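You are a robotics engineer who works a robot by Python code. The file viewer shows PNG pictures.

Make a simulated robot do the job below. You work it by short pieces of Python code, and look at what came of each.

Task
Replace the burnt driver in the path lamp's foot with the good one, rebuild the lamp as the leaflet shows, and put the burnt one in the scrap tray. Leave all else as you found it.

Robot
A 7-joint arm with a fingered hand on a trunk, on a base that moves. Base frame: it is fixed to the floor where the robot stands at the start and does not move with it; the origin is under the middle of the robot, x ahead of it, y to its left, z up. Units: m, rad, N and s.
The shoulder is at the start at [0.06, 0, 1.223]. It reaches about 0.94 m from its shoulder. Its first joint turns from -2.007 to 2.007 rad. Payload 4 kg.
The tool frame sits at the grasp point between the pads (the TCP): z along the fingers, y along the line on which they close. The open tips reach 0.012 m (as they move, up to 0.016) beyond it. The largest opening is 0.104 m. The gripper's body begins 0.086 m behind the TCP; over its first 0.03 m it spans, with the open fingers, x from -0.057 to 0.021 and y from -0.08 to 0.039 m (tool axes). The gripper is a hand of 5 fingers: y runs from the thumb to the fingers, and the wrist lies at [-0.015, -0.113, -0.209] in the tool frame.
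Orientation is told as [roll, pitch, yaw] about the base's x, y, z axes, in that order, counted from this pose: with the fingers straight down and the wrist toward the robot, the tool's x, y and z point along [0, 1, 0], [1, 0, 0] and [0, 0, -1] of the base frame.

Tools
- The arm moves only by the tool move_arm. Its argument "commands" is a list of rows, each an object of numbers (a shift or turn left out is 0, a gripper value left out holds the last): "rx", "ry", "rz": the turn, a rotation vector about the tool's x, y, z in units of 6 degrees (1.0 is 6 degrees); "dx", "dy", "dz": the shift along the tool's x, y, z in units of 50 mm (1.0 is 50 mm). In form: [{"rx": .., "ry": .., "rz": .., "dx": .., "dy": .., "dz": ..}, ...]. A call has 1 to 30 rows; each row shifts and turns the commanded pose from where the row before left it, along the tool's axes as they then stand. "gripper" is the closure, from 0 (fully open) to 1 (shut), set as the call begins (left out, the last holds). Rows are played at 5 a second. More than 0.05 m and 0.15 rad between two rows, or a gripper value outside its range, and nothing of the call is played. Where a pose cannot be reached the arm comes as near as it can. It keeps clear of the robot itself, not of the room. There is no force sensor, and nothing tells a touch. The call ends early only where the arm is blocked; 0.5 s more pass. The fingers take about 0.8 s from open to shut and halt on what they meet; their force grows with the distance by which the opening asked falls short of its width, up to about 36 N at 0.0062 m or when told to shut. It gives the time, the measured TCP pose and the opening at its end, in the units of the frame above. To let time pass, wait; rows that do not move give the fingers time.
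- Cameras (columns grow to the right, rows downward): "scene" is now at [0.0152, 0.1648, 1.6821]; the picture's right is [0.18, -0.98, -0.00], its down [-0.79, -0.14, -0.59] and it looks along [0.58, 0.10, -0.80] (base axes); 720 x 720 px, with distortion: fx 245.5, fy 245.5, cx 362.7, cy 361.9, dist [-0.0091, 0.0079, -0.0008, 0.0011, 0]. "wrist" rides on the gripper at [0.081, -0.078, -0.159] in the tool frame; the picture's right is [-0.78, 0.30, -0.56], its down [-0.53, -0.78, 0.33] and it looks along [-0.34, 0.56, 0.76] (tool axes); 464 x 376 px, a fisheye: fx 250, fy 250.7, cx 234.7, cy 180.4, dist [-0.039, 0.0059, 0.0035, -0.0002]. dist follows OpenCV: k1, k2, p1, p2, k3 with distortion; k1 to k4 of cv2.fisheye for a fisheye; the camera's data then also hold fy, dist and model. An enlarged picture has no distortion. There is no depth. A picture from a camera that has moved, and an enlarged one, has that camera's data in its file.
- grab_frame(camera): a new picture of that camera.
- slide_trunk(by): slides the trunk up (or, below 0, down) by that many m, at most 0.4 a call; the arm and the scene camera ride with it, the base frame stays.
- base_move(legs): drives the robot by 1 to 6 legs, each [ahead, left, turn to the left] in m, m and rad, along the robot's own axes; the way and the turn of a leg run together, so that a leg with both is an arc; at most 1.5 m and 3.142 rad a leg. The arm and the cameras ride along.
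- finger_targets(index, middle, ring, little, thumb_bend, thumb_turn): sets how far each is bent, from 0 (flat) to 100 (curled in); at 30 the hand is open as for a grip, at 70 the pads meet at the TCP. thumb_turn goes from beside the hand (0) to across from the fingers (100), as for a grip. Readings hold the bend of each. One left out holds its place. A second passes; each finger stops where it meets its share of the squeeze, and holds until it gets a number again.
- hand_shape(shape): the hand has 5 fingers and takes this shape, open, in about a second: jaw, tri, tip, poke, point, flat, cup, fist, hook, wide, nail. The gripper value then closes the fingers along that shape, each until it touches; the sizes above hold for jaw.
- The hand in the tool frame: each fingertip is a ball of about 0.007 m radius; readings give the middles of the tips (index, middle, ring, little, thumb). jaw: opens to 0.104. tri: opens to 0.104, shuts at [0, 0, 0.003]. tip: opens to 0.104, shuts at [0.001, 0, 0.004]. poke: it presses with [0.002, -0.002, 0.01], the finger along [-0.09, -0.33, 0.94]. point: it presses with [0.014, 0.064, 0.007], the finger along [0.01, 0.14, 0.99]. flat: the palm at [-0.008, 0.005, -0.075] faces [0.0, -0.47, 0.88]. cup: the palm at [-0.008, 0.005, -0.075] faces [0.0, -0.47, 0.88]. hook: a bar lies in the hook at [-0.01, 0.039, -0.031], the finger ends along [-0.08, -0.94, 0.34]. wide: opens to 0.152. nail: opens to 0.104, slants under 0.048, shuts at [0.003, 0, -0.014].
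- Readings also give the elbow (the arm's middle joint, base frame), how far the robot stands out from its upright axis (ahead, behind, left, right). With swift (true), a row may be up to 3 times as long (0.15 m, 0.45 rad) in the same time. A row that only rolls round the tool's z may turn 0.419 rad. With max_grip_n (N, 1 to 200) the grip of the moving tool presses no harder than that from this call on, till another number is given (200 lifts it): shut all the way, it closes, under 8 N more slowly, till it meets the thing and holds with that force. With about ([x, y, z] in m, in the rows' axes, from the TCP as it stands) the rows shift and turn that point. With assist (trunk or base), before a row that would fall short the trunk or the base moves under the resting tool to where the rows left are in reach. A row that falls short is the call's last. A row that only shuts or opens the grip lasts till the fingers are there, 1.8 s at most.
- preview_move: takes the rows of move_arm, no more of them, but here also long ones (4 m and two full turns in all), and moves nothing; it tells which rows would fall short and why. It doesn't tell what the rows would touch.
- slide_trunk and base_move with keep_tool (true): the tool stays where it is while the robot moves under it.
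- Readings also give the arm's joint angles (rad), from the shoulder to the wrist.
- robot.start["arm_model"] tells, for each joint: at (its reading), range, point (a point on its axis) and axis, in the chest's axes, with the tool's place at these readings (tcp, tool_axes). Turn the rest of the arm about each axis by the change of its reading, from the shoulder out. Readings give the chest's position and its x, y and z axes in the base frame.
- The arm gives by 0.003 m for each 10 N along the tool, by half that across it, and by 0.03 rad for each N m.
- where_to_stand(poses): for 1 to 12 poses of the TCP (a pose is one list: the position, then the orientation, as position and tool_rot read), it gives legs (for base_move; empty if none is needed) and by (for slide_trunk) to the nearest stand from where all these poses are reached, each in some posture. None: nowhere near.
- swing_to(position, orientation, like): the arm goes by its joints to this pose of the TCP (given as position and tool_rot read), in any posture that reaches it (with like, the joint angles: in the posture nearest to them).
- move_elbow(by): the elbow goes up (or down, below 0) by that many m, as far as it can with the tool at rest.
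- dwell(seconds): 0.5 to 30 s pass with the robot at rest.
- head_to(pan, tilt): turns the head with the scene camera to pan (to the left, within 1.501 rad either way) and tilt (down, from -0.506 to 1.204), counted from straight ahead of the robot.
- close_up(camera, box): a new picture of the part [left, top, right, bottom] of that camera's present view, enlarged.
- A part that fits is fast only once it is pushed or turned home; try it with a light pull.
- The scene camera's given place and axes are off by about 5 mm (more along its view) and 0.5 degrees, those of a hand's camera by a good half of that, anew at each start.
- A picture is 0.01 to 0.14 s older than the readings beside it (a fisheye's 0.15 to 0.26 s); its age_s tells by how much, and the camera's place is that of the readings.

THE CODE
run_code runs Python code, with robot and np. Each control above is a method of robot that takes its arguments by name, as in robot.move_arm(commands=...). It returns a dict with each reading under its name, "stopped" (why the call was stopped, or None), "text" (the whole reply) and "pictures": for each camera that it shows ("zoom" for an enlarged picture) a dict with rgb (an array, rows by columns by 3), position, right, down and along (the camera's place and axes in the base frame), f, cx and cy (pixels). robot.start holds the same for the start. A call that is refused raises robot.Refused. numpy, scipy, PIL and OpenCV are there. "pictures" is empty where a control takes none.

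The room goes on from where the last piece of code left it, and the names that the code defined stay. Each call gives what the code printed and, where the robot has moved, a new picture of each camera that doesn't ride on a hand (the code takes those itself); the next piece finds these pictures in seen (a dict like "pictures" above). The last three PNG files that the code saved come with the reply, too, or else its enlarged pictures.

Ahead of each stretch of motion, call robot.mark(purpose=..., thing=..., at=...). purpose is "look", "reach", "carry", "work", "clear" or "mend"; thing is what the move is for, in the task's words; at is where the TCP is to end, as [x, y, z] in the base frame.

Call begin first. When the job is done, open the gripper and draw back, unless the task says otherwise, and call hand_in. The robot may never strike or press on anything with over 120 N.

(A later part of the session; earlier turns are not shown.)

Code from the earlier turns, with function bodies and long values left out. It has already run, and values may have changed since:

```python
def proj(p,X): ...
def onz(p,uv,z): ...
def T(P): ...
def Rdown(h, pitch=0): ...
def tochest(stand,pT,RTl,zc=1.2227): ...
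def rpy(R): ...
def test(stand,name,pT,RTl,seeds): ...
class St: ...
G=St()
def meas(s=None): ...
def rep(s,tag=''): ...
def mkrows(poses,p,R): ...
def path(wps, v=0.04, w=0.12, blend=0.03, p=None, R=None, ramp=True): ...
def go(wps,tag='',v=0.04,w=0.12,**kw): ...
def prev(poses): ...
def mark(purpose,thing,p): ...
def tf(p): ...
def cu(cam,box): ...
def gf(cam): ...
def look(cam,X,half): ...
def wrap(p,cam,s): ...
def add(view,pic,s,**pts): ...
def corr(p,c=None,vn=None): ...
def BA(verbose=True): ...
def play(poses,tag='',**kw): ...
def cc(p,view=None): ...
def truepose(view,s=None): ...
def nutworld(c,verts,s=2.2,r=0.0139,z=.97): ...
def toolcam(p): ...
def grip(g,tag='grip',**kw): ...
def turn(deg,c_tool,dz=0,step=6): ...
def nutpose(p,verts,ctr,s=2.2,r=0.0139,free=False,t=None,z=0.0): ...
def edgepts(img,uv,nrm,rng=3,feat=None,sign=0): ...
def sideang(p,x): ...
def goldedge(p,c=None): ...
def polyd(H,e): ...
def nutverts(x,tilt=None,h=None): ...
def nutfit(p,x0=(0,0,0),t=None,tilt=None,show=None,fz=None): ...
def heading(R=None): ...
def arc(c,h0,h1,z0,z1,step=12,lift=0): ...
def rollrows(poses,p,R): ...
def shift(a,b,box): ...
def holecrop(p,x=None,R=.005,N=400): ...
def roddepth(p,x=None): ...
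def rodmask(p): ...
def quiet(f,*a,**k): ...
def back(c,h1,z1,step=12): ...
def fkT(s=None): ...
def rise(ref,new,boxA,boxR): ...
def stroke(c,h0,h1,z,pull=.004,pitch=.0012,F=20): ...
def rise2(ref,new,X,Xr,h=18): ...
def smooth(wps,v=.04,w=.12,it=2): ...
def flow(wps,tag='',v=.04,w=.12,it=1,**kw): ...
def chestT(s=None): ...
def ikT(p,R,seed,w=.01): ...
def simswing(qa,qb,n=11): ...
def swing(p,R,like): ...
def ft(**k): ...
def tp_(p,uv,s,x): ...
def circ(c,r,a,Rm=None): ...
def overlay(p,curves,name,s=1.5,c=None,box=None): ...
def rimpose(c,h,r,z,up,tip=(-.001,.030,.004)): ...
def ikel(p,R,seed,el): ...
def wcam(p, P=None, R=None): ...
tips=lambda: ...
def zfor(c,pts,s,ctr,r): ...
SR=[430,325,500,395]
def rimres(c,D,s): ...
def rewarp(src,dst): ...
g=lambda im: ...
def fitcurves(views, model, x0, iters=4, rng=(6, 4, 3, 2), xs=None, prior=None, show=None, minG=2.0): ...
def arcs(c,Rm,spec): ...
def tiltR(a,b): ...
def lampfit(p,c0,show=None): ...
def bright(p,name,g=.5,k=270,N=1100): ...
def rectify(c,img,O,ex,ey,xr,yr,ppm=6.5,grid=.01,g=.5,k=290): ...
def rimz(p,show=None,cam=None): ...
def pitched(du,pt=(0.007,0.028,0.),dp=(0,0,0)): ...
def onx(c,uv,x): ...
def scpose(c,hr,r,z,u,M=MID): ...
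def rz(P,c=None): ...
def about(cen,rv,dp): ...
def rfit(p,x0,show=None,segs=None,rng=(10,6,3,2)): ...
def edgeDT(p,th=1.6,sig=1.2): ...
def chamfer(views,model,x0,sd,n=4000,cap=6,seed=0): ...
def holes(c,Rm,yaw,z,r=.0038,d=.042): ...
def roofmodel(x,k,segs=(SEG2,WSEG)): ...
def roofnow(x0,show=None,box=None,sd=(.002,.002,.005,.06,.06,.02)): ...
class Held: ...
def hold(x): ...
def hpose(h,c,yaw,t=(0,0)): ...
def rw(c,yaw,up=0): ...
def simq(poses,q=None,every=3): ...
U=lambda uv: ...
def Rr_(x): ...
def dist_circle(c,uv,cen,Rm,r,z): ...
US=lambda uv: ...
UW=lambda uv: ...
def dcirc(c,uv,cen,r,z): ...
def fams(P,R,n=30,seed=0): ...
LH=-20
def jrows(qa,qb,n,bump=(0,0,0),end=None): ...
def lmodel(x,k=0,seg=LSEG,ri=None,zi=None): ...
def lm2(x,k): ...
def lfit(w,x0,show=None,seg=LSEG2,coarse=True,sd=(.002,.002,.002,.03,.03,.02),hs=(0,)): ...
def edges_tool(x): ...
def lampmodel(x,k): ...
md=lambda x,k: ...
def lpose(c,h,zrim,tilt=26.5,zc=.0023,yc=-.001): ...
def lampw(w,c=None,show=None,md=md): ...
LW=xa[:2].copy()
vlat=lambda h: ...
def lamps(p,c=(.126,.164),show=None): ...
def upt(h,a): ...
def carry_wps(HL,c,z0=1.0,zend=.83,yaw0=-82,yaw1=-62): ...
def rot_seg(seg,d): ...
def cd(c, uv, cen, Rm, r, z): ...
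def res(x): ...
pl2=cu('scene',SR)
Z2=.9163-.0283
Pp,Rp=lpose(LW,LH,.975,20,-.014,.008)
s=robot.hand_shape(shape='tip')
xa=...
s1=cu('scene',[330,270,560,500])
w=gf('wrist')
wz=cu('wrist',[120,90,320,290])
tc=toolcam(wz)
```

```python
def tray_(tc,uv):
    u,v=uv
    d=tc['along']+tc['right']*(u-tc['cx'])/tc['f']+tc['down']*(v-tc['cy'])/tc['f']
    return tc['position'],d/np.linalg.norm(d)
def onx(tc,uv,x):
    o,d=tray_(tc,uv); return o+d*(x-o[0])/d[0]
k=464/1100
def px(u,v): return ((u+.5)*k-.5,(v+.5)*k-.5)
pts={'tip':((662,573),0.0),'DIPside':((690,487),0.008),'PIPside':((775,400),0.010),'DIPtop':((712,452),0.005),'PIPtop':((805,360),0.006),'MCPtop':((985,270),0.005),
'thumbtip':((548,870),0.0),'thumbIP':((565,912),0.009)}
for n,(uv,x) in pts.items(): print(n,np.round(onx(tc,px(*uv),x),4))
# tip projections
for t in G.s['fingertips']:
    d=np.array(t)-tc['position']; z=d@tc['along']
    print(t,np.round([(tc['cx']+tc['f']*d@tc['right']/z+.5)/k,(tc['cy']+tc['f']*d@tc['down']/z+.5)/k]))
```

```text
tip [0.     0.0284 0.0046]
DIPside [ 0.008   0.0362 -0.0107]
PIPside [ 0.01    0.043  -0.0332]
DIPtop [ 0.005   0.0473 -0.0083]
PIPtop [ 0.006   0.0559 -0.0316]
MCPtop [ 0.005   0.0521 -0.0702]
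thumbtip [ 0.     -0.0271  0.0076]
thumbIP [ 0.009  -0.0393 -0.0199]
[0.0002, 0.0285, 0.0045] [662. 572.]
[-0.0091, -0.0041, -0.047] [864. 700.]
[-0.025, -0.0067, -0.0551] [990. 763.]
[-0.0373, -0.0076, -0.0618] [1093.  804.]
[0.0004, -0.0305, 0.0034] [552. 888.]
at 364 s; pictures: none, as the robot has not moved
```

```python
import dis
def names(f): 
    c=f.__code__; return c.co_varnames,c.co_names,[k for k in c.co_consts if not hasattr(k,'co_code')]
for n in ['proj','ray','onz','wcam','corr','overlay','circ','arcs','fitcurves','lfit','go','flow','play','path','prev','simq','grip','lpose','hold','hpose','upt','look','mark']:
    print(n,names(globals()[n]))
print(proj(wz,np.array([.1258,.1742,.9465])), px(575,518))
```

```text
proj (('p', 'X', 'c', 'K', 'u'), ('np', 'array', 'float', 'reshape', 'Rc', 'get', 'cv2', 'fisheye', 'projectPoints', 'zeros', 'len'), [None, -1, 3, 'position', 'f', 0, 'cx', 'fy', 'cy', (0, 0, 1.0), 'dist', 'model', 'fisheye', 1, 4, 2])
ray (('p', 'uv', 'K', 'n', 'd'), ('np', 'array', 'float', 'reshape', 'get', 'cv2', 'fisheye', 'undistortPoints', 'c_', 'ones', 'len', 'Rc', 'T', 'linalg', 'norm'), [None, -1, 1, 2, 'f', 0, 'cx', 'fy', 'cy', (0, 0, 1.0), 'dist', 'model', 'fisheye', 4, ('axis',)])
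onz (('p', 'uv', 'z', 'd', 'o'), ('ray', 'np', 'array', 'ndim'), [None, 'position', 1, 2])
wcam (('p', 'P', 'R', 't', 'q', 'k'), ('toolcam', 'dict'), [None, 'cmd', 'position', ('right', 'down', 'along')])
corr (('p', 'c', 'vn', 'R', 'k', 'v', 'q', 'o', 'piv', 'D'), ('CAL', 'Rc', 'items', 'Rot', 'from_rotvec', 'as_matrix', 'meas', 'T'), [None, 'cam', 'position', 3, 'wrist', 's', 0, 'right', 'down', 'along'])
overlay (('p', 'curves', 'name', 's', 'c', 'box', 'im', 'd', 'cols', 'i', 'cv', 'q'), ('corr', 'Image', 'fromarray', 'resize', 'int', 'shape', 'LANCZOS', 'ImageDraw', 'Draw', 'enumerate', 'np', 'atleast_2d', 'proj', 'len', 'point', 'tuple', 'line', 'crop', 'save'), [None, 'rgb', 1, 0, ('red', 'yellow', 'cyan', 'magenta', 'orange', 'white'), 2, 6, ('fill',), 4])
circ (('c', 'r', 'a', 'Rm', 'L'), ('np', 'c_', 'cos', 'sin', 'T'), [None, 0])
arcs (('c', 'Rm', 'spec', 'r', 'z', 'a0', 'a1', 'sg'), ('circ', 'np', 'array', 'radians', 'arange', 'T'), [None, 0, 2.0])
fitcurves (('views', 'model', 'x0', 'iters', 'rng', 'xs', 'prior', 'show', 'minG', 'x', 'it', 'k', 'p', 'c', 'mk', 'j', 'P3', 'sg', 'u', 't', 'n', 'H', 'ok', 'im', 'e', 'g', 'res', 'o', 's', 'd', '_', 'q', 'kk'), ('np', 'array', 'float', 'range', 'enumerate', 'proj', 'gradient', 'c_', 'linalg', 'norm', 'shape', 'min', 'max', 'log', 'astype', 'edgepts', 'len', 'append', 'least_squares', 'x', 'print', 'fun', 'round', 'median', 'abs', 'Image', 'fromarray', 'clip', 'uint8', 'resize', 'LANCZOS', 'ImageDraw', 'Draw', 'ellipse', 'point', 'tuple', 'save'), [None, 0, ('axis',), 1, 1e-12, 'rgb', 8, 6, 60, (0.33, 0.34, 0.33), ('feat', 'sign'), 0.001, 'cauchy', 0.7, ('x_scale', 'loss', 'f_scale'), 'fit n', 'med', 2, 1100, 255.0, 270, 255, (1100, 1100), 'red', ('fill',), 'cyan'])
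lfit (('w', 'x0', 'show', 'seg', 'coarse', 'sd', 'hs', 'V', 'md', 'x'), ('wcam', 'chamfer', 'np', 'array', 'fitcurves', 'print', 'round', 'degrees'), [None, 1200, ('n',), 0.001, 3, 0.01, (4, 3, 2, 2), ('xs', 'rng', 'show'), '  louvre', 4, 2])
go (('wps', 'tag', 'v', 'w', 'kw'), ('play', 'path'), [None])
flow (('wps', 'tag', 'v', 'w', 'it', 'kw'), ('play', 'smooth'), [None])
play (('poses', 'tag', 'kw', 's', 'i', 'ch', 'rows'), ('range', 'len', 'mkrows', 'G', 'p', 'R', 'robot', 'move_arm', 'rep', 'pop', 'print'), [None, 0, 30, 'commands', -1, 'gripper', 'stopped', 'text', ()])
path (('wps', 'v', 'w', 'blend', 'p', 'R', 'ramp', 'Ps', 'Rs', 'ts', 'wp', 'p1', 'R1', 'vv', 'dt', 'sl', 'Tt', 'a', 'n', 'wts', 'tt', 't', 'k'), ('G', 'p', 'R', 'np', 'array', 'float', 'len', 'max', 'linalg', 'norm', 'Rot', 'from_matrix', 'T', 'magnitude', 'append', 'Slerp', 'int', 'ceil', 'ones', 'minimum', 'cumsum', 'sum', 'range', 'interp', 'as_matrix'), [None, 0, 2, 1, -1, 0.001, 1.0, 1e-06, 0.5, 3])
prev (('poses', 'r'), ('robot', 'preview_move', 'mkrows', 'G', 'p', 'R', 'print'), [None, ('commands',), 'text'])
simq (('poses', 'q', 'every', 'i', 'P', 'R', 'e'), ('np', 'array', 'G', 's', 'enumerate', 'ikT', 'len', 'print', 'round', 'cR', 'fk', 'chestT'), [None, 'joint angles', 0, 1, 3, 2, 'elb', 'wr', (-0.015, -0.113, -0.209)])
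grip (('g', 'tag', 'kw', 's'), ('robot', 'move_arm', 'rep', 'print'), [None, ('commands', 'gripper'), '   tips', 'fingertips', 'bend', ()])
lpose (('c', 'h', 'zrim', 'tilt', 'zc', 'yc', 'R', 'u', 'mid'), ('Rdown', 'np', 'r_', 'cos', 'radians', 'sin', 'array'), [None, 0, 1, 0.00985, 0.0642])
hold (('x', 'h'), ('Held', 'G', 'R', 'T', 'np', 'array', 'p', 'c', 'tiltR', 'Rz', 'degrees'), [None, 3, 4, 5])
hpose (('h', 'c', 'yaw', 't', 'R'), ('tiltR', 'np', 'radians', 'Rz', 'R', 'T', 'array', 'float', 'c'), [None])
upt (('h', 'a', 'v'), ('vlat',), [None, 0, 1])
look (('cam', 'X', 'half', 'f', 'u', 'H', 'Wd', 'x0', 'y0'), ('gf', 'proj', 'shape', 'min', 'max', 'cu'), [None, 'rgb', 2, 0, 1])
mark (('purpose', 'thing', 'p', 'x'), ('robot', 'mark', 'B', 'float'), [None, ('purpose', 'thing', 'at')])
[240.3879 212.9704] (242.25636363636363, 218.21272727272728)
at 364 s; pictures: none, as the robot has not moved
```

```python
from PIL import Image, ImageDraw
from scipy.optimize import least_squares
def ov(p,c,curves,name,g=0.7,N=1100):
    im=(255*(p['rgb']/255.)**g).astype('uint8'); s=N/im.shape[1]
    im=Image.fromarray(im).resize((N,int(im.shape[0]*s)),Image.LANCZOS); d=ImageDraw.Draw(im)
    cols=['red','yellow','cyan','magenta','orange','white']
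    for i,cv in enumerate(curves):
        q=(np.atleast_2d(proj(c,np.atleast_2d(cv)))+.5)*s
        for u,v in q: d.ellipse([u-1.2,v-1.2,u+1.2,v+1.2],fill=cols[i%6])
    im.save(name)
def ring(c,r,n=90,Rm=None,z=0):
    a=np.linspace(0,2*np.pi,n,endpoint=False); L=np.c_[r*np.cos(a),r*np.sin(a),z+0*a]
    return np.array(c)+(L if Rm is None else L@Rm.T)
def fitring(c,uvs,r,x0,fixz=False):
    uvs=np.array([px(*u) for u in uvs])
    def res(x):
        z=x0[2] if fixz else x[2]
        P=np.array([onz(c,u,z) for u in uvs]).reshape(-1,3)
        return np.hypot(P[:,0]-x[0],P[:,1]-x[1])-r
    o=least_squares(res,x0,x_scale=.001); return o.x,np.round(o.fun*1000,1)
cw=wcam(wz)
U=[(468,460),(485,417),(525,403),(570,415),(615,448),(655,495),(665,622),(625,633),(575,618),(520,575),(485,520)]
print(fitring(cw,U,.0295,[.1258,.1742,.9465])); xt,r=fitring(cw,U,.0295,[.1258,.1742,.9465],True); print(xt,r)
ov(wz,cw,[ring([xt[0],xt[1],.9465],.0295),ring(xa[:3],.08),ring(xa[:3],.0484,z=.0197)],'a.png')
```

```text
(array([0.1257, 0.174 , 0.9468]), array([-0.6, -0.1,  0.7,  1. , -0.3, -1. , -0.1,  0.4,  0.6,  0.3, -0.9]))
[0.126  0.1737 0.9465] [-0.5 -0.1  0.8  1.  -0.2 -1.  -0.   0.4  0.6  0.3 -0.9]
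at 364 s; pictures: a.png
```

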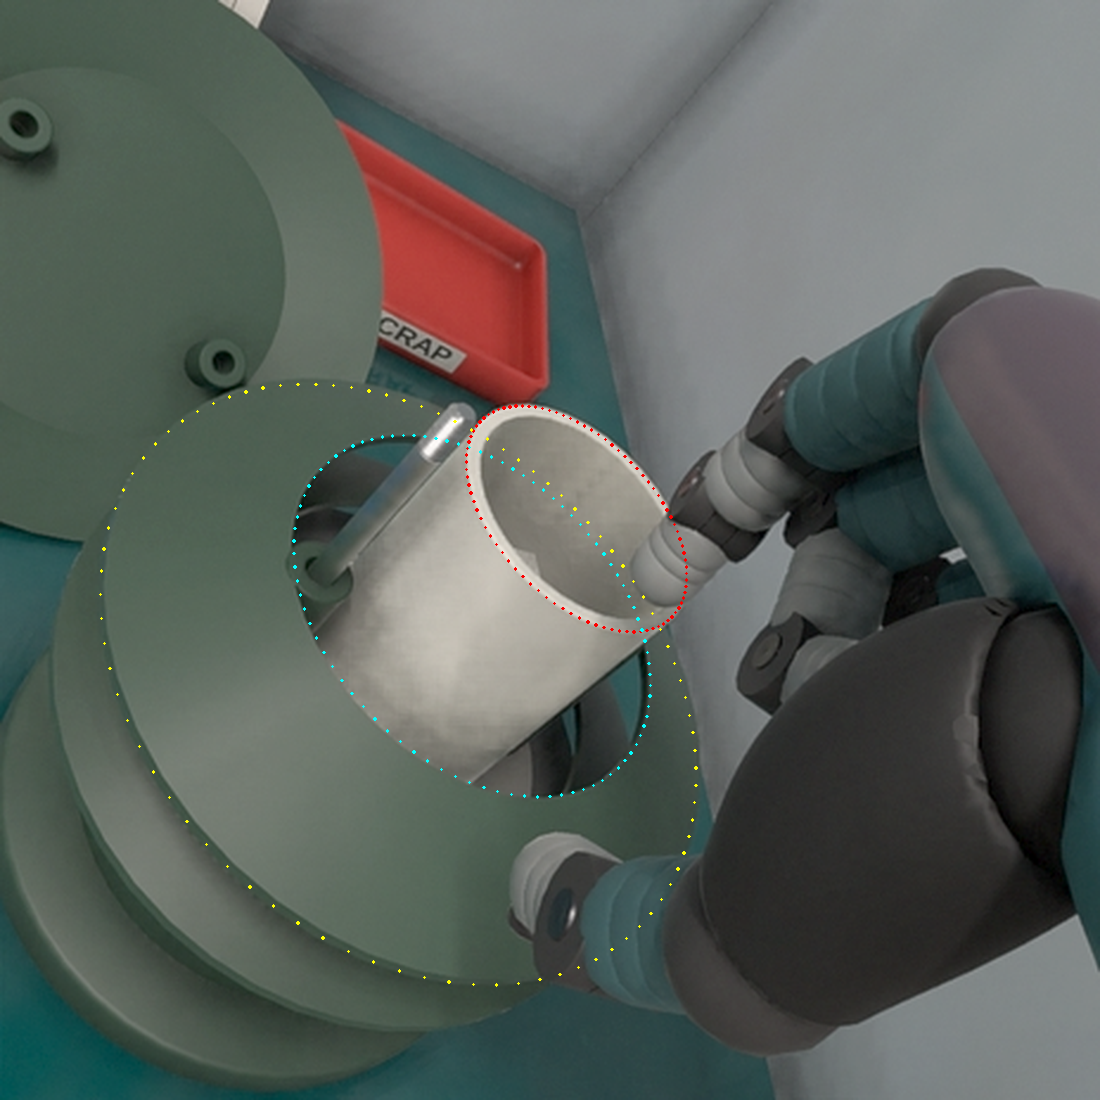

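```python
TC=np.array([.1258,.174])
Rt=Rdown(-15,0)
Pt=np.r_[TC,.934]+Rt@np.array([0,.001,0])
wps=[(np.r_[TC+[-.012,.004],.978],Rdown(-16,4)),(Pt+[0,0,.025],Rt),(Pt,Rt)]
ps=smooth(wps,.02,.07)
simq(ps,every=3)
```

```text
0 [0.07  0.191 0.97 ] [ 0.77  0.92  0.49  1.9  -0.36 -0.46 -0.28] 0.0 elb [-0.27  0.25  1.44] wr [-0.1   0.23  1.13]
3 [0.103 0.181 0.975] [ 0.67  0.91  0.48  1.69 -0.33 -0.08 -0.25] 0.0 elb [-0.25  0.27  1.44] wr [-0.03  0.21  1.17]
6 [0.126 0.174 0.946] [ 0.59  1.01  0.44  1.49 -0.33  0.12 -0.25] 0.0 elb [-0.22  0.26  1.41] wr [0.01 0.19 1.16]
7 [0.127 0.174 0.934] [ 0.58  1.04  0.43  1.48 -0.33  0.1  -0.25] 0.0 elb [-0.21  0.26  1.4 ] wr [0.01 0.19 1.14]
at 364 s; pictures: none, as the robot has not moved
```

```python
prev(ps)
mark('reach','tube',Pt)
s=play(ps,'to tube',gripper=.23)
print(s['fingertips'],s['joint angles'],np.round(T(s['elbow']),3))
wz=cu('wrist',[120,90,320,290]); cw=wcam(wz)
ov(wz,cw,[ring([TC[0],TC[1],.9467],.0295),ring(xa[:3],.08),ring(xa[:3],.0484,z=.0197)],'a.png')
```

```text
every row is in reach
fingertips at the last pose, as now bent (base frame): [[0.765, -0.019, 0.93], [0.74, -0.043, 0.981], [0.745, -0.058, 0.989], [0.75, -0.069, 0.996], [0.713, -0.048, 0.931]]
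to tube t 365.6 stop None pos [0.1269 0.1745 0.9342] err mm [0.1 0.8 0.2] rot [ 0.17 -0.04  0.15] open 0.0796 q [ 0.58  1.04  0.44  1.48 -0.33  0.1  -0.26] elb [-0.22  0.26  1.4 ]
[[-0.0001, 0.0468, 0.0042], [-0.0091, -0.0041, -0.047], [-0.025, -0.0067, -0.0551], [-0.0373, -0.0076, -0.0618], [-0.0001, -0.0476, 0.0027]] [0.583, 1.037, 0.438, 1.485, -0.333, 0.103, -0.257] [-0.217  0.258  1.404]
at 366 s; pictures: scene, a.png
```

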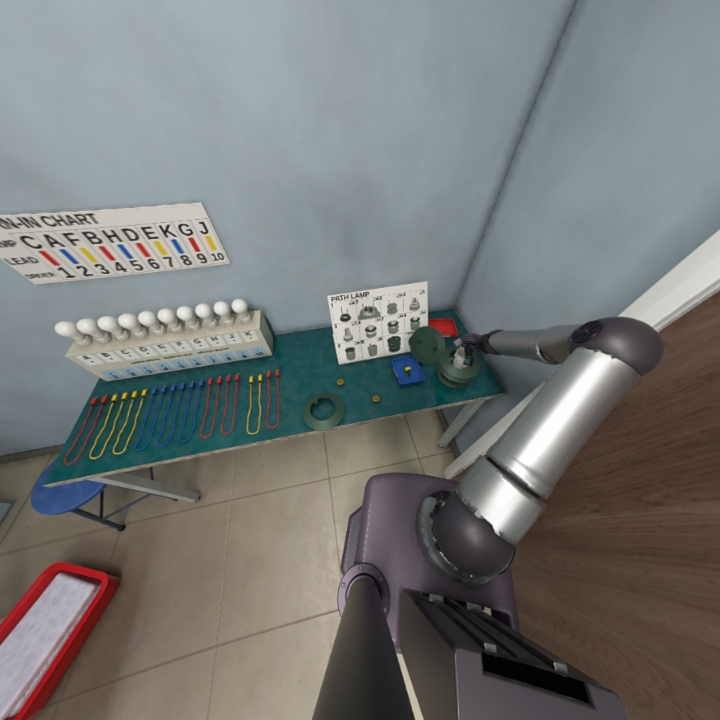

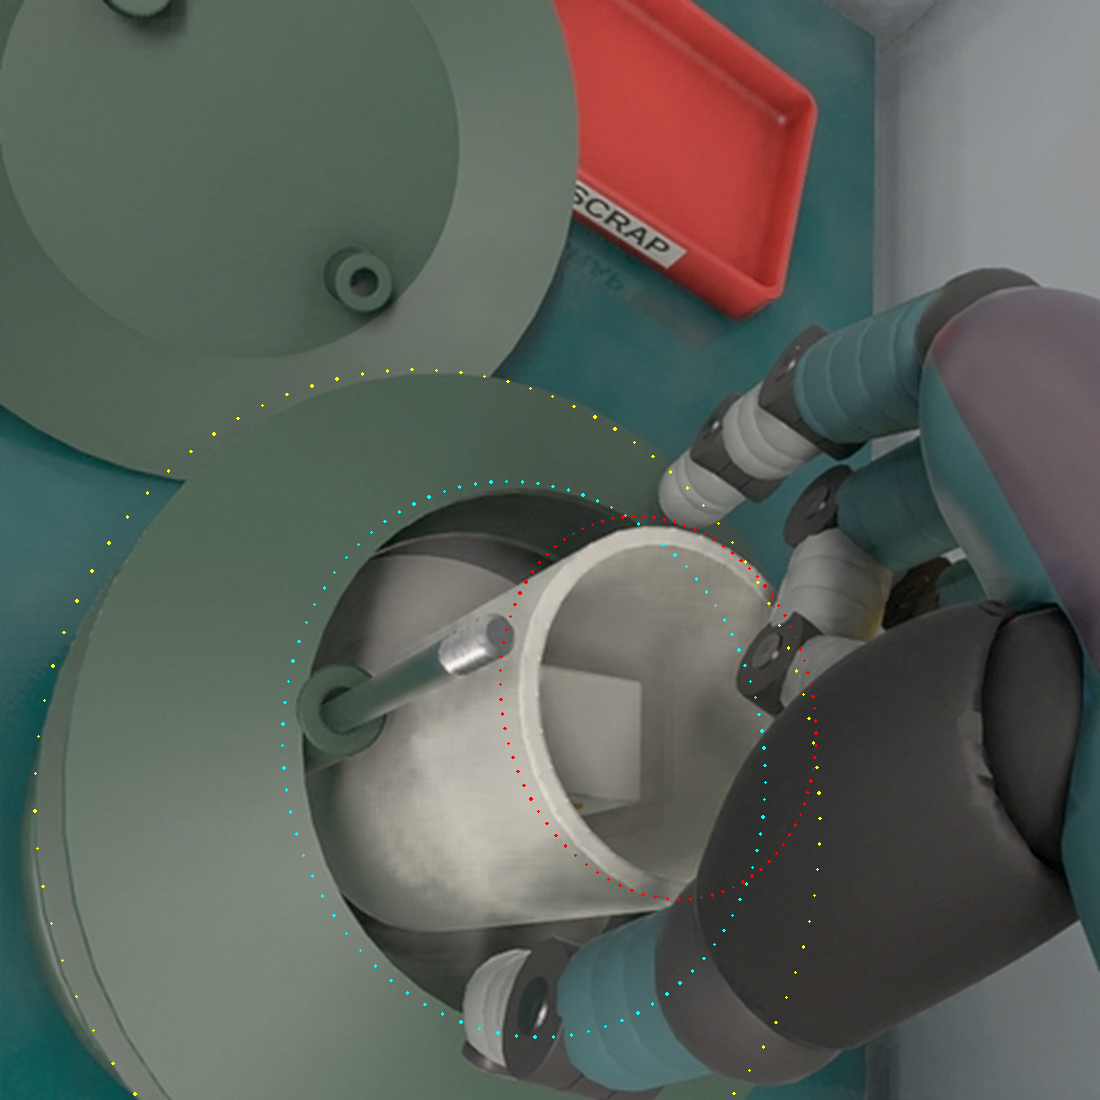

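```python
U=[(519,690),(523,625),(545,572),(590,538),(650,524),(710,535),(755,570),(530,765),(560,825),(605,870),(650,895)]
print(fitring(cw,U,.0295,[.1258,.1742,.9465])); xt,r=fitring(cw,U,.0295,[.1258,.1742,.9465],True); print(xt,r)
Ui=[(302,720),(310,650),(340,590),(400,530),(450,503),(520,491),(575,495),(320,830),(350,900),(400,960),(450,1000)]
print(fitring(cw,Ui,.0484,[.1258,.1742,.9104]),fitring(cw,Ui,.0484,[.1258,.1742,.9104],True))
print(G.p, (np.r_[xt]-G.p)@G.R)
```

```text
(array([0.126 , 0.1711, 0.9459]), array([-0.6,  0.1,  0.7, -0.1, -0.4,  0.3, -0.2, -0.1,  0.1, -0. ,  0.1]))
[0.1257 0.1714 0.9465] [-0.6  0.1  0.7 -0.1 -0.4  0.2 -0.4 -0.1  0.  -0.1 -0. ]
(array([0.1282, 0.1692, 0.904 ]), array([ 0.1,  0.8,  0.4, -0.4, -0.4, -0.4,  0.5, -0.5, -0.2, -0.3,  0.3])) (array([0.1261, 0.1706, 0.9104]), array([ 0.5,  1.3,  0.8, -0.2, -0.6, -1.1, -0.7, -0.4, -0.5, -1. , -0.8]))
[0.1268 0.1737 0.934 ] [-0.0026 -0.0004 -0.0125]
at 366 s; pictures: none, as the robot has not moved
```

```python
TC=np.array([.1258,.1712])
Pt=np.r_[TC,.934]+Rt@np.array([0,.0004,0])
go([(Pt,Rt)],'centre',gripper=.36)
grip(1.0,max_grip_n=10)
mark('carry','tube',[.22,.52,.89])
s=go([(Pt+[0,0,.02],Rt)],'lift',v=.01)
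wz=cu('wrist',[120,90,320,290]); cw=wcam(wz)
ov(wz,cw,[ring([TC[0],TC[1],.9665],.0295),ring([TC[0],TC[1],.8907],.08),ring([TC[0],TC[1],.8907],.0484,z=.0197)],'a.png')
bright(cu('scene',[410,300,530,420]),'b.png',.7)
```

```text
centre t 366.5 stop None pos [0.1266 0.1702 0.9341] err mm [ 0.4 -0.9  0.1] rot [ 0.17 -0.04  0.04] open 0.0628 q [ 0.59  1.04  0.44  1.48 -0.34  0.11 -0.26] elb [-0.22  0.26  1.4 ]
grip t 368.0 stop None pos [0.1266 0.1703 0.9339] err mm [ 0.4 -0.8 -0.1] rot [ 0.17 -0.04  0.04] open 0.0516 q [ 0.59  1.04  0.44  1.48 -0.34  0.11 -0.26] elb [-0.22  0.26  1.4 ]
   tips [[-0.0002, 0.0316, 0.004], [-0.0093, -0.0042, -0.0528], [-0.0244, -0.0065, -0.0602], [-0.0361, -0.0076, -0.0671], [-0.0001, -0.0347, 0.0035]] [50.0, 97.0, 99.0, 100.0, 50.0, 100.0]
lift t 369.2 stop None pos [0.1245 0.1719 0.9524] err mm [-1.7  0.8 -1.6] rot [ 0.17 -0.04  0.04] open 0.0516 q [ 0.6   1.    0.46  1.5  -0.33  0.13 -0.26] elb [-0.22  0.26  1.41]
at 369 s; pictures: scene, a.png, b.png
```

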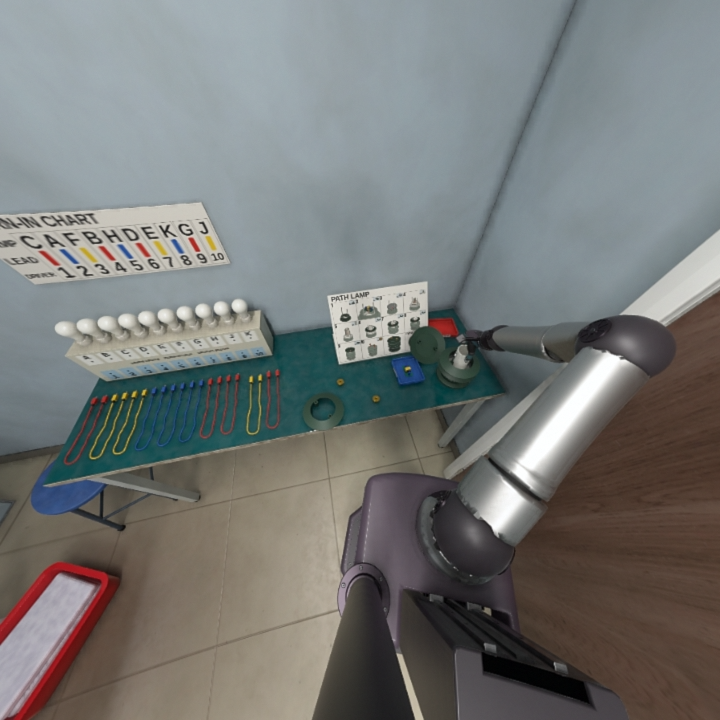

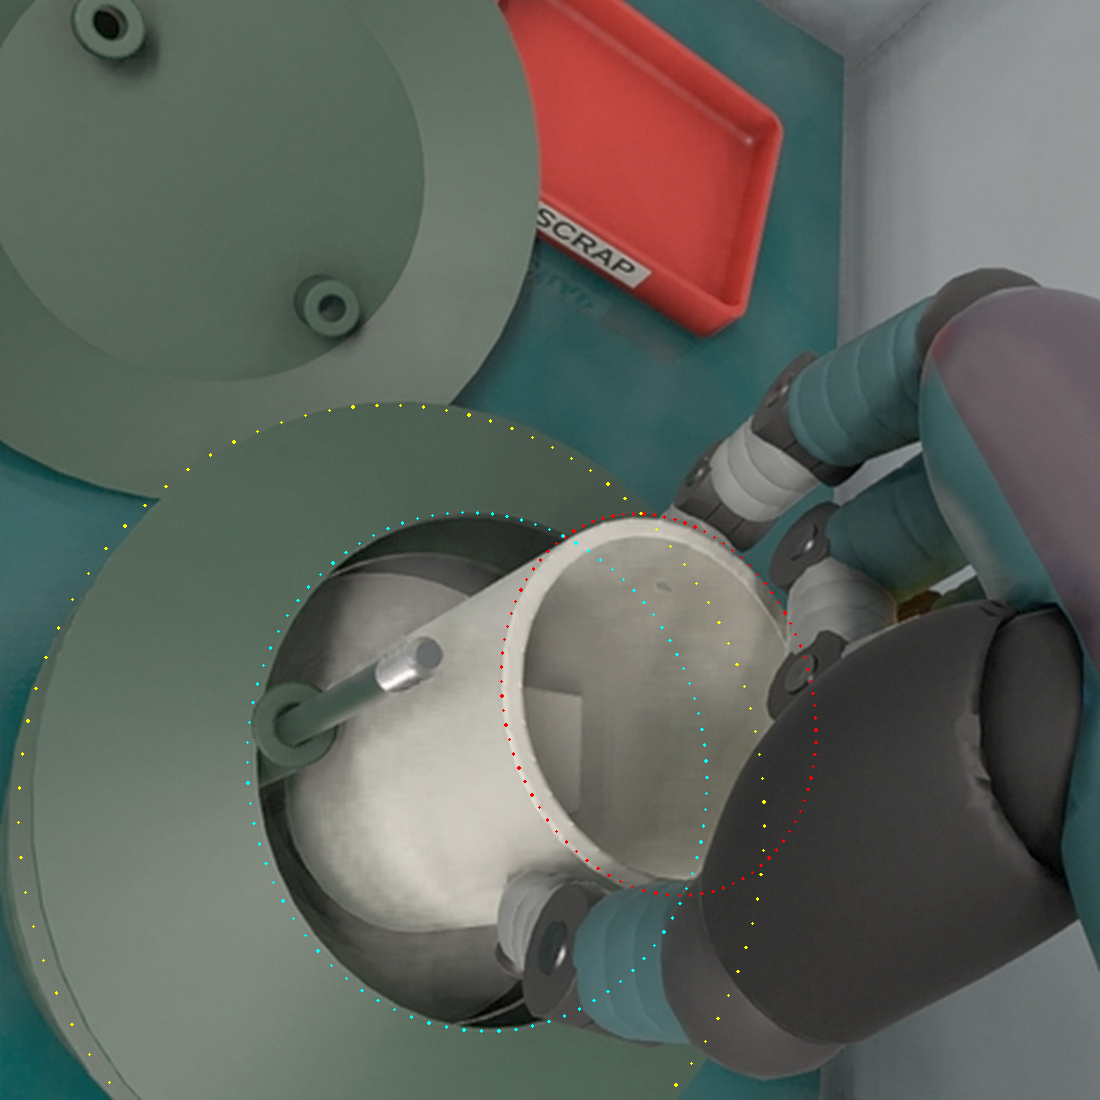

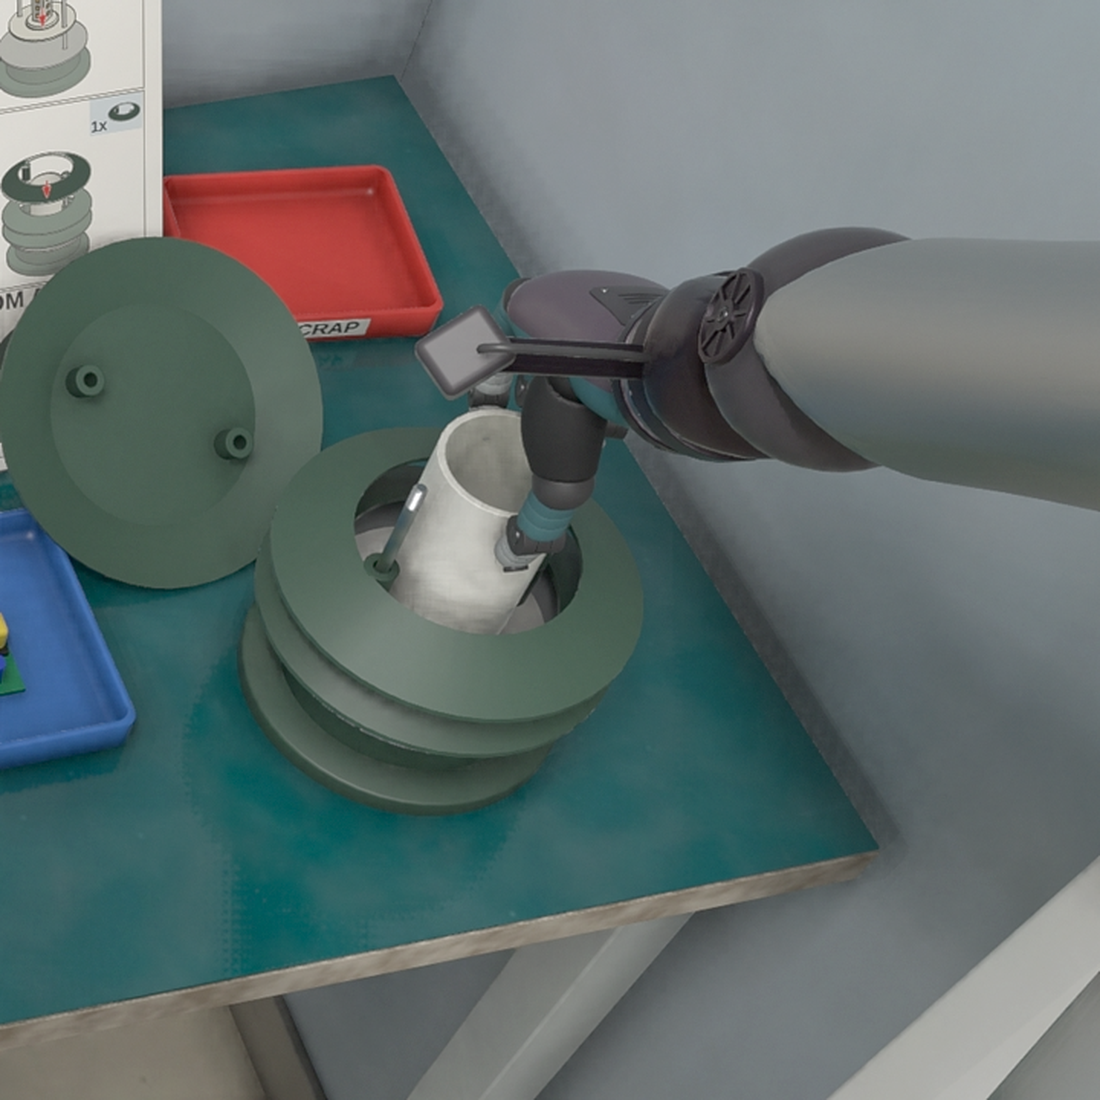

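```python
s=go([(np.r_[Pt[:2],1.07],Rt)],'lift',v=.025)
wz=cu('wrist',[90,110,310,330]); cw=wcam(wz)
ov(wz,cw,[ring([TC[0],TC[1],1.0825],.0295),ring([TC[0],TC[1],1.0825-.098],.0295),ring([TC[0],TC[1],.8907],.08),ring([TC[0],TC[1],.8907],.0484,z=.0197)],'a.png')
sc=cu('scene',[410,290,530,410]); bright(sc,'b.png',.7)
```

```text
lift t 370.9 stop None pos [0.1274 0.1729 1.0688] err mm [ 1.2  1.8 -1.2] rot [ 0.17 -0.04  0.04] open 0.0516 q [ 0.66  0.79  0.55  1.5  -0.27  0.35 -0.26] elb [-0.26  0.29  1.47]
at 371 s; pictures: scene, a.png, b.png
```

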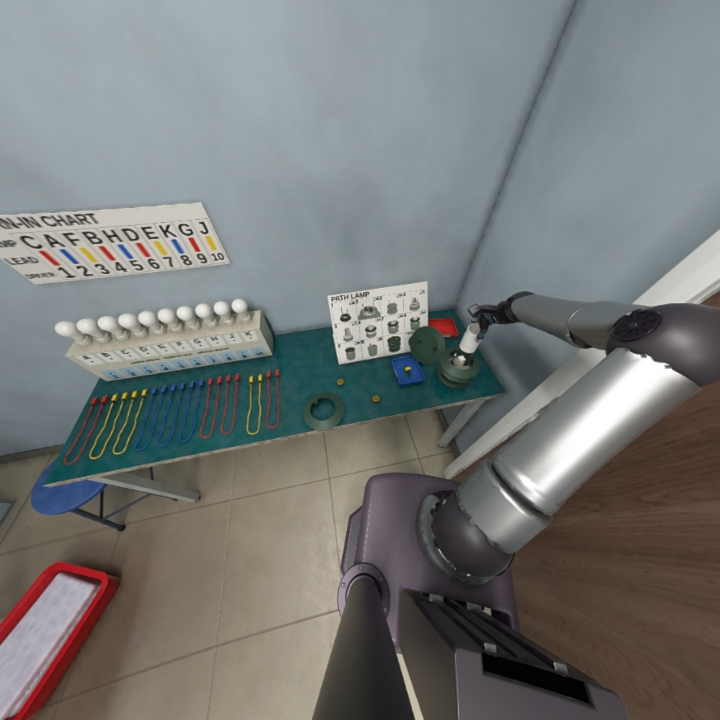

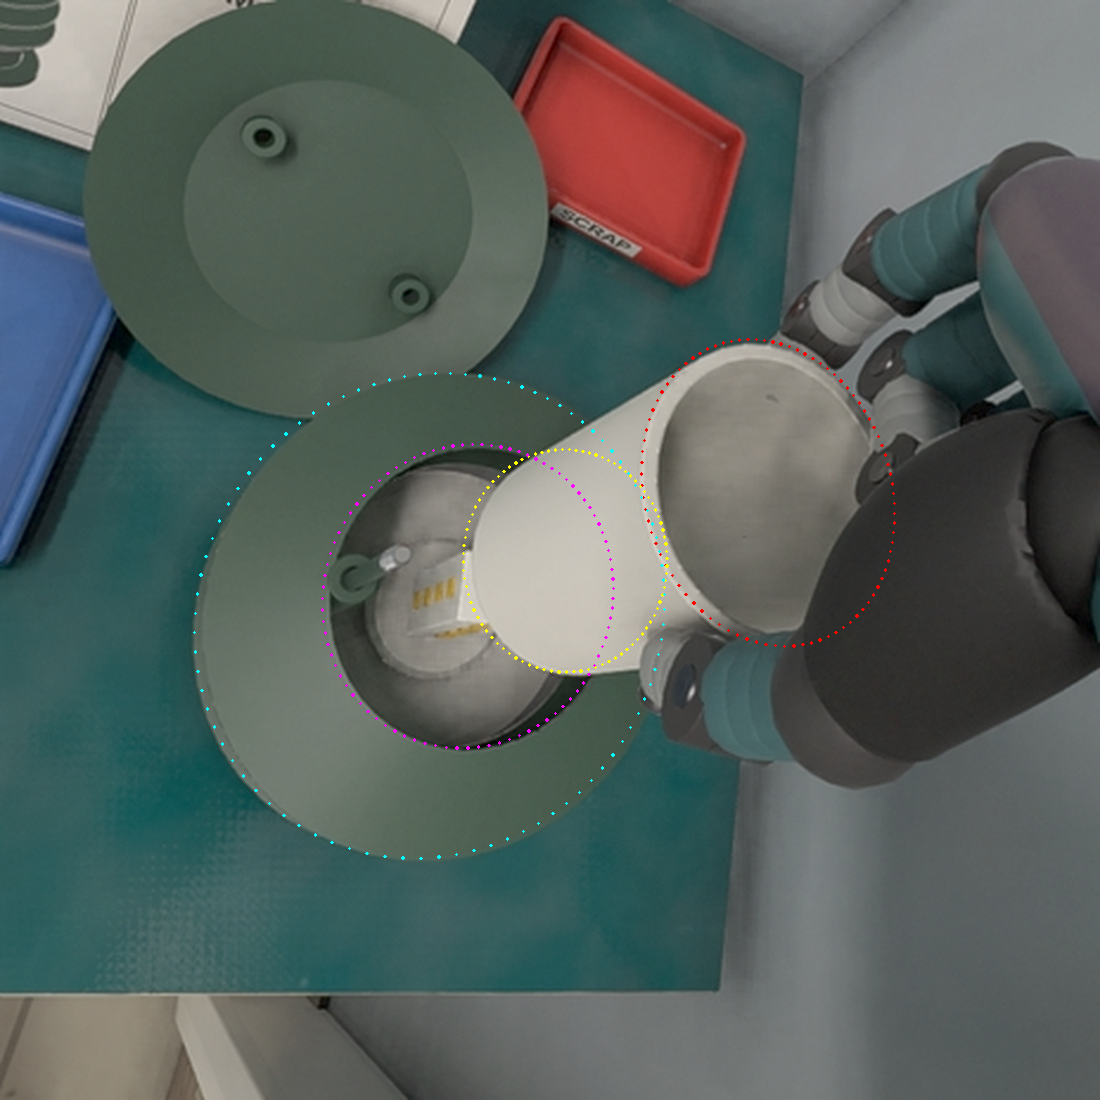

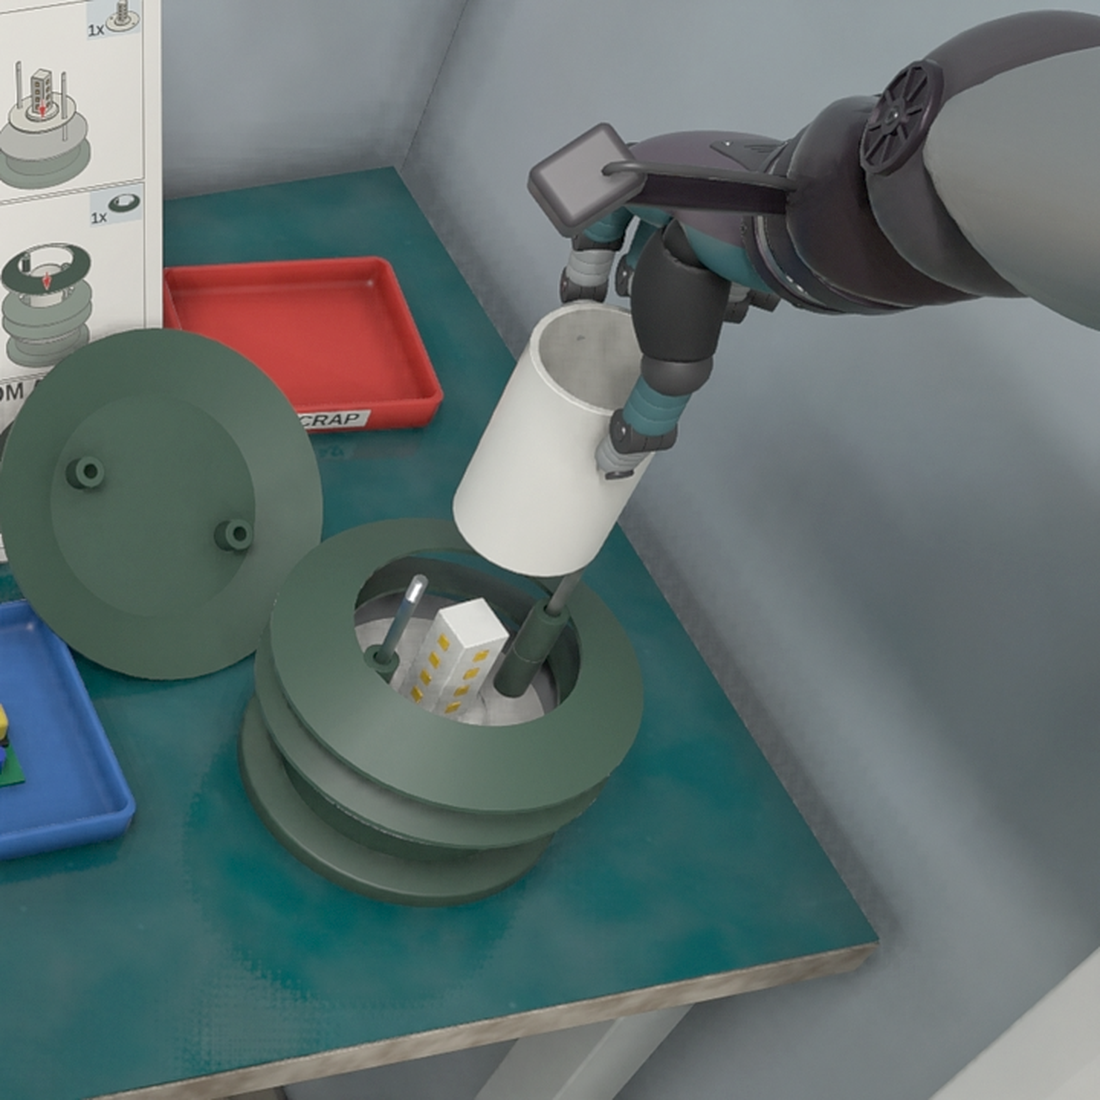

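```python
TUBE=np.array([.21,.54]); Rtb=Rdown(0,0)
wps=[(np.array([.14,.30,1.06]),Rdown(-11,0)),(np.array([.195,.50,.98]),Rdown(-2,0)),(np.r_[TUBE,.93],Rtb),(np.r_[TUBE,.898],Rtb)]
ps=smooth(wps,.035,.08)
simq(ps,every=4)
s=play(ps,'carry tube')
wz=cu('wrist',[90,110,310,330]); cw=wcam(wz)
ov(wz,cw,[ring([TUBE[0],TUBE[1],.9105],.0285),ring([TUBE[0],TUBE[1],.9105-.098],.0285),ring([TUBE[0],TUBE[1],.803],.0285)],'a.png')
sc=cu('scene',[320,330,410,420]); bright(sc,'b.png',.7)
```

```text
0 [0.129 0.195 1.068] [ 0.62  0.76  0.53  1.54 -0.27  0.32 -0.22] 0.0 elb [-0.26  0.3   1.48] wr [0.02 0.21 1.28]
4 [0.147 0.323 1.049] [ 0.29  0.66  0.35  1.72 -0.28  0.17 -0.02] 0.0 elb [-0.22  0.37  1.5 ] wr [0.03 0.33 1.26]
8 [0.181 0.448 1.001] [-0.17  0.74  0.09  1.72 -0.23  0.04  0.14] 0.0 elb [-0.15  0.46  1.48] wr [0.07 0.44 1.21]
12 [0.208 0.535 0.92 ] [-0.45  0.97 -0.05  1.59 -0.15 -0.06  0.21] 0.0 elb [-0.1   0.52  1.42] wr [0.1  0.52 1.13]
13 [0.21  0.54  0.898] [-0.47  1.02 -0.06  1.56 -0.14 -0.09  0.21] 0.0 elb [-0.09  0.53  1.4 ] wr [0.1  0.52 1.11]
carry tube t 375.1 stop None pos [0.2085 0.5382 0.8978] err mm [-1.5 -1.8 -0.2] rot [-0.06  0.17 -0.35] open 0.0515 q [-0.47  1.02 -0.07  1.57 -0.15 -0.09  0.22] elb [-0.09  0.53  1.41]
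at 375 s; pictures: scene, a.png, b.png
```

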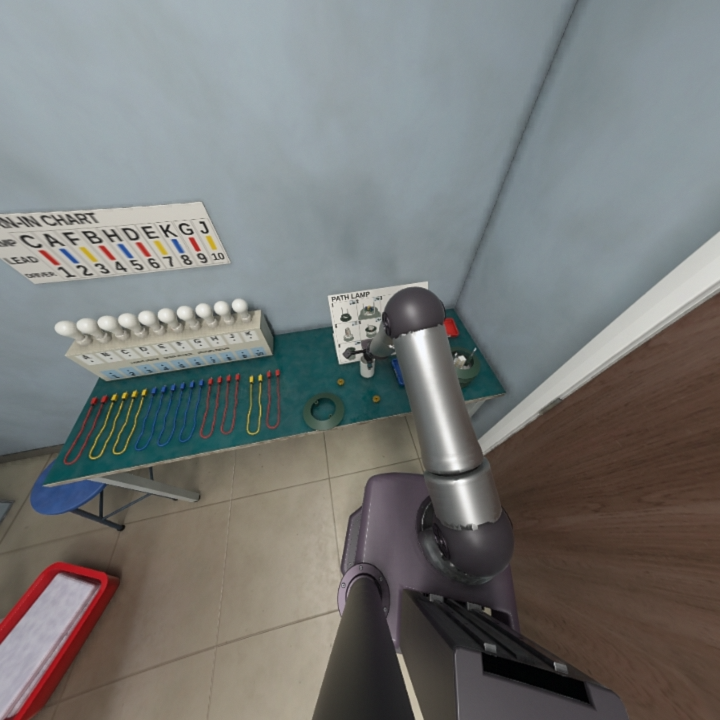

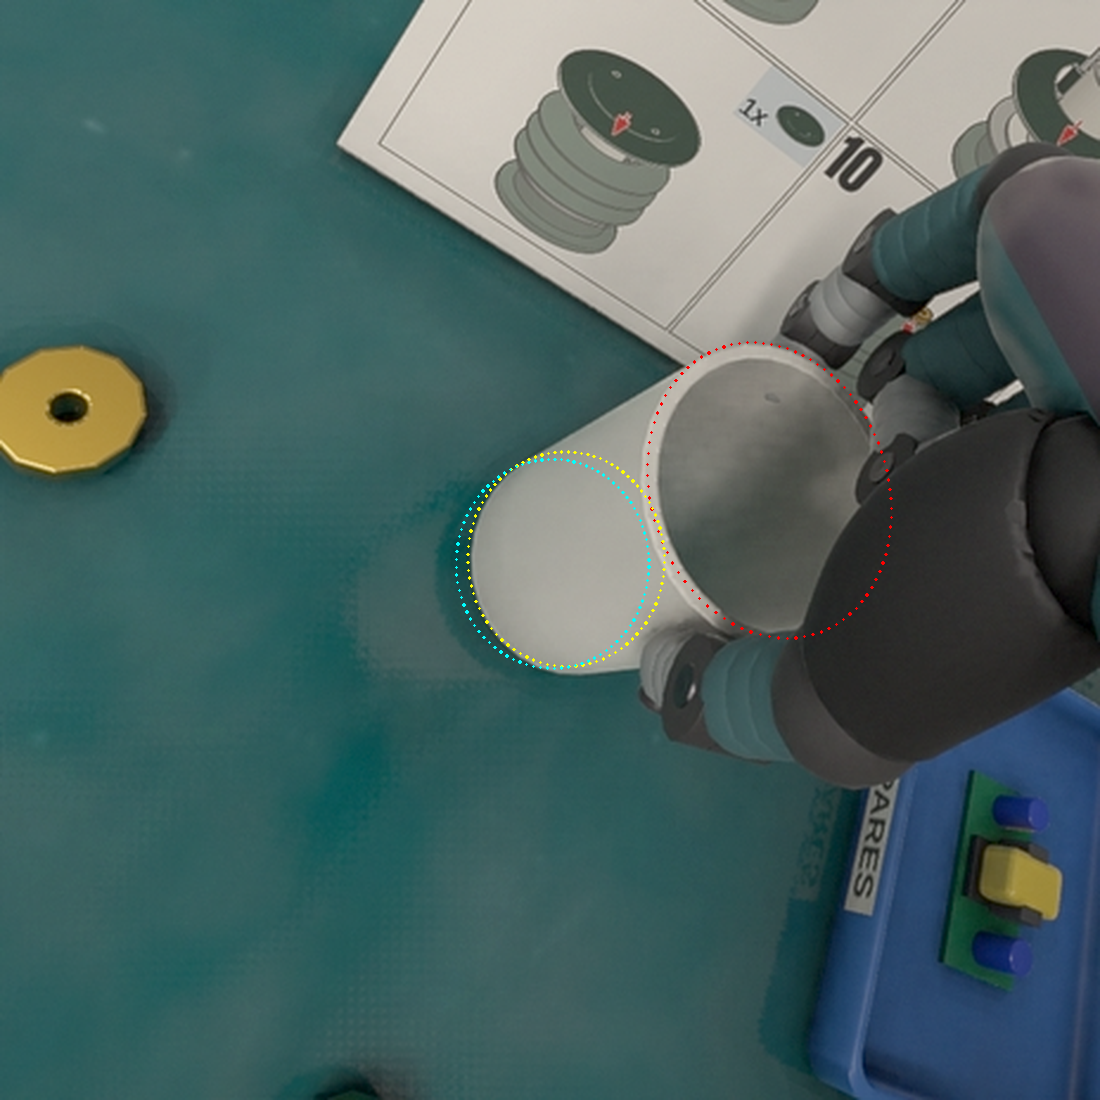

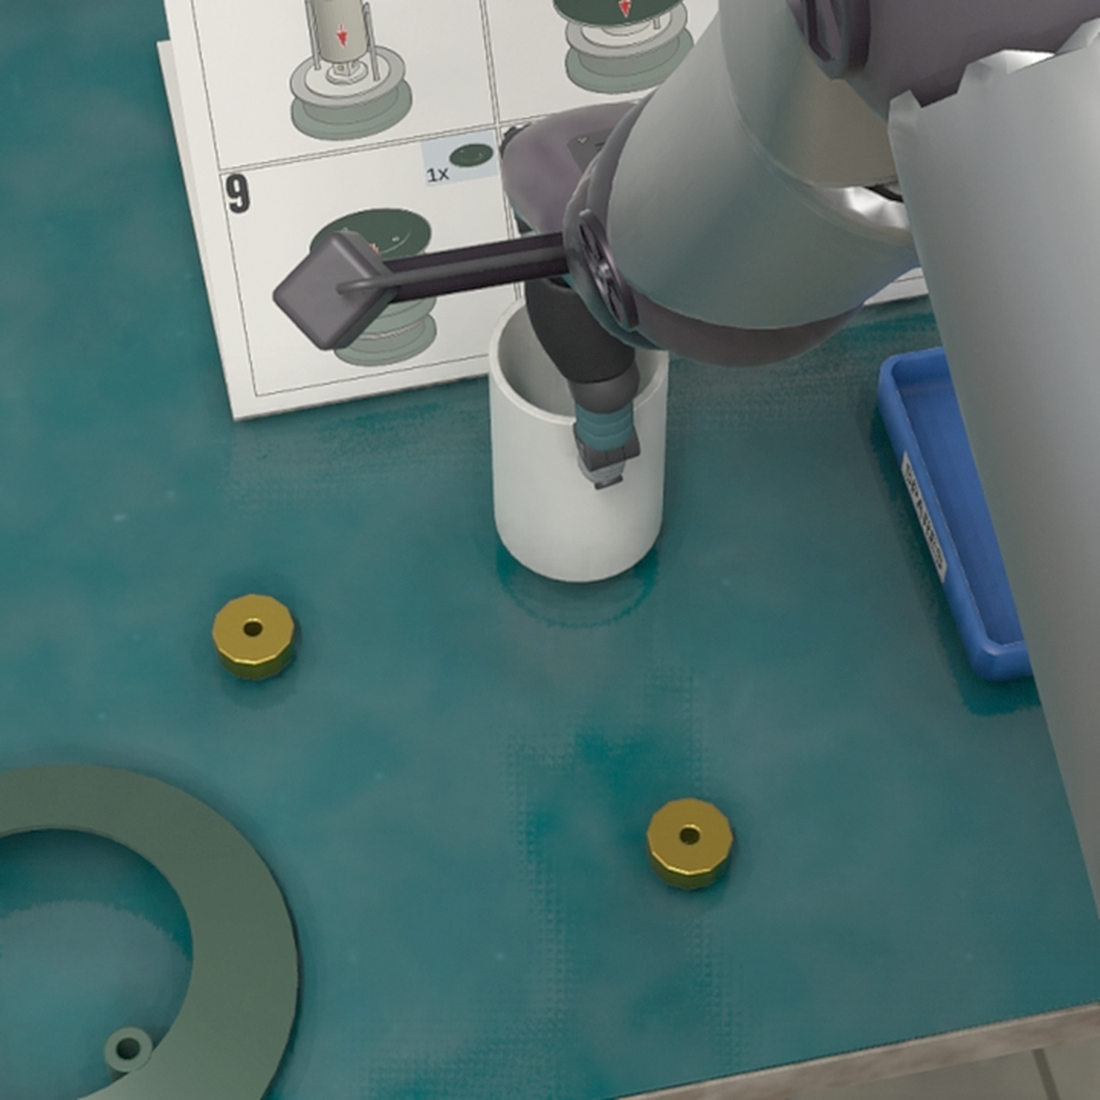

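```python
s=go([(np.r_[TUBE,.885],Rtb)],'down',v=.006)
wz=cu('wrist',[90,110,310,330]); bright(wz,'a.png',.7)
sc=cu('scene',[340,345,400,405]); bright(sc,'b.png',.7)
```

```text
down t 376.3 stop None pos [0.2081 0.5383 0.8841] err mm [-1.9 -1.7 -0.9] rot [-0.06  0.29 -0.35] open 0.0515 q [-0.48  1.05 -0.08  1.56 -0.14 -0.11  0.22] elb [-0.08  0.53  1.4 ]
at 376 s; pictures: scene, a.png, b.png
```

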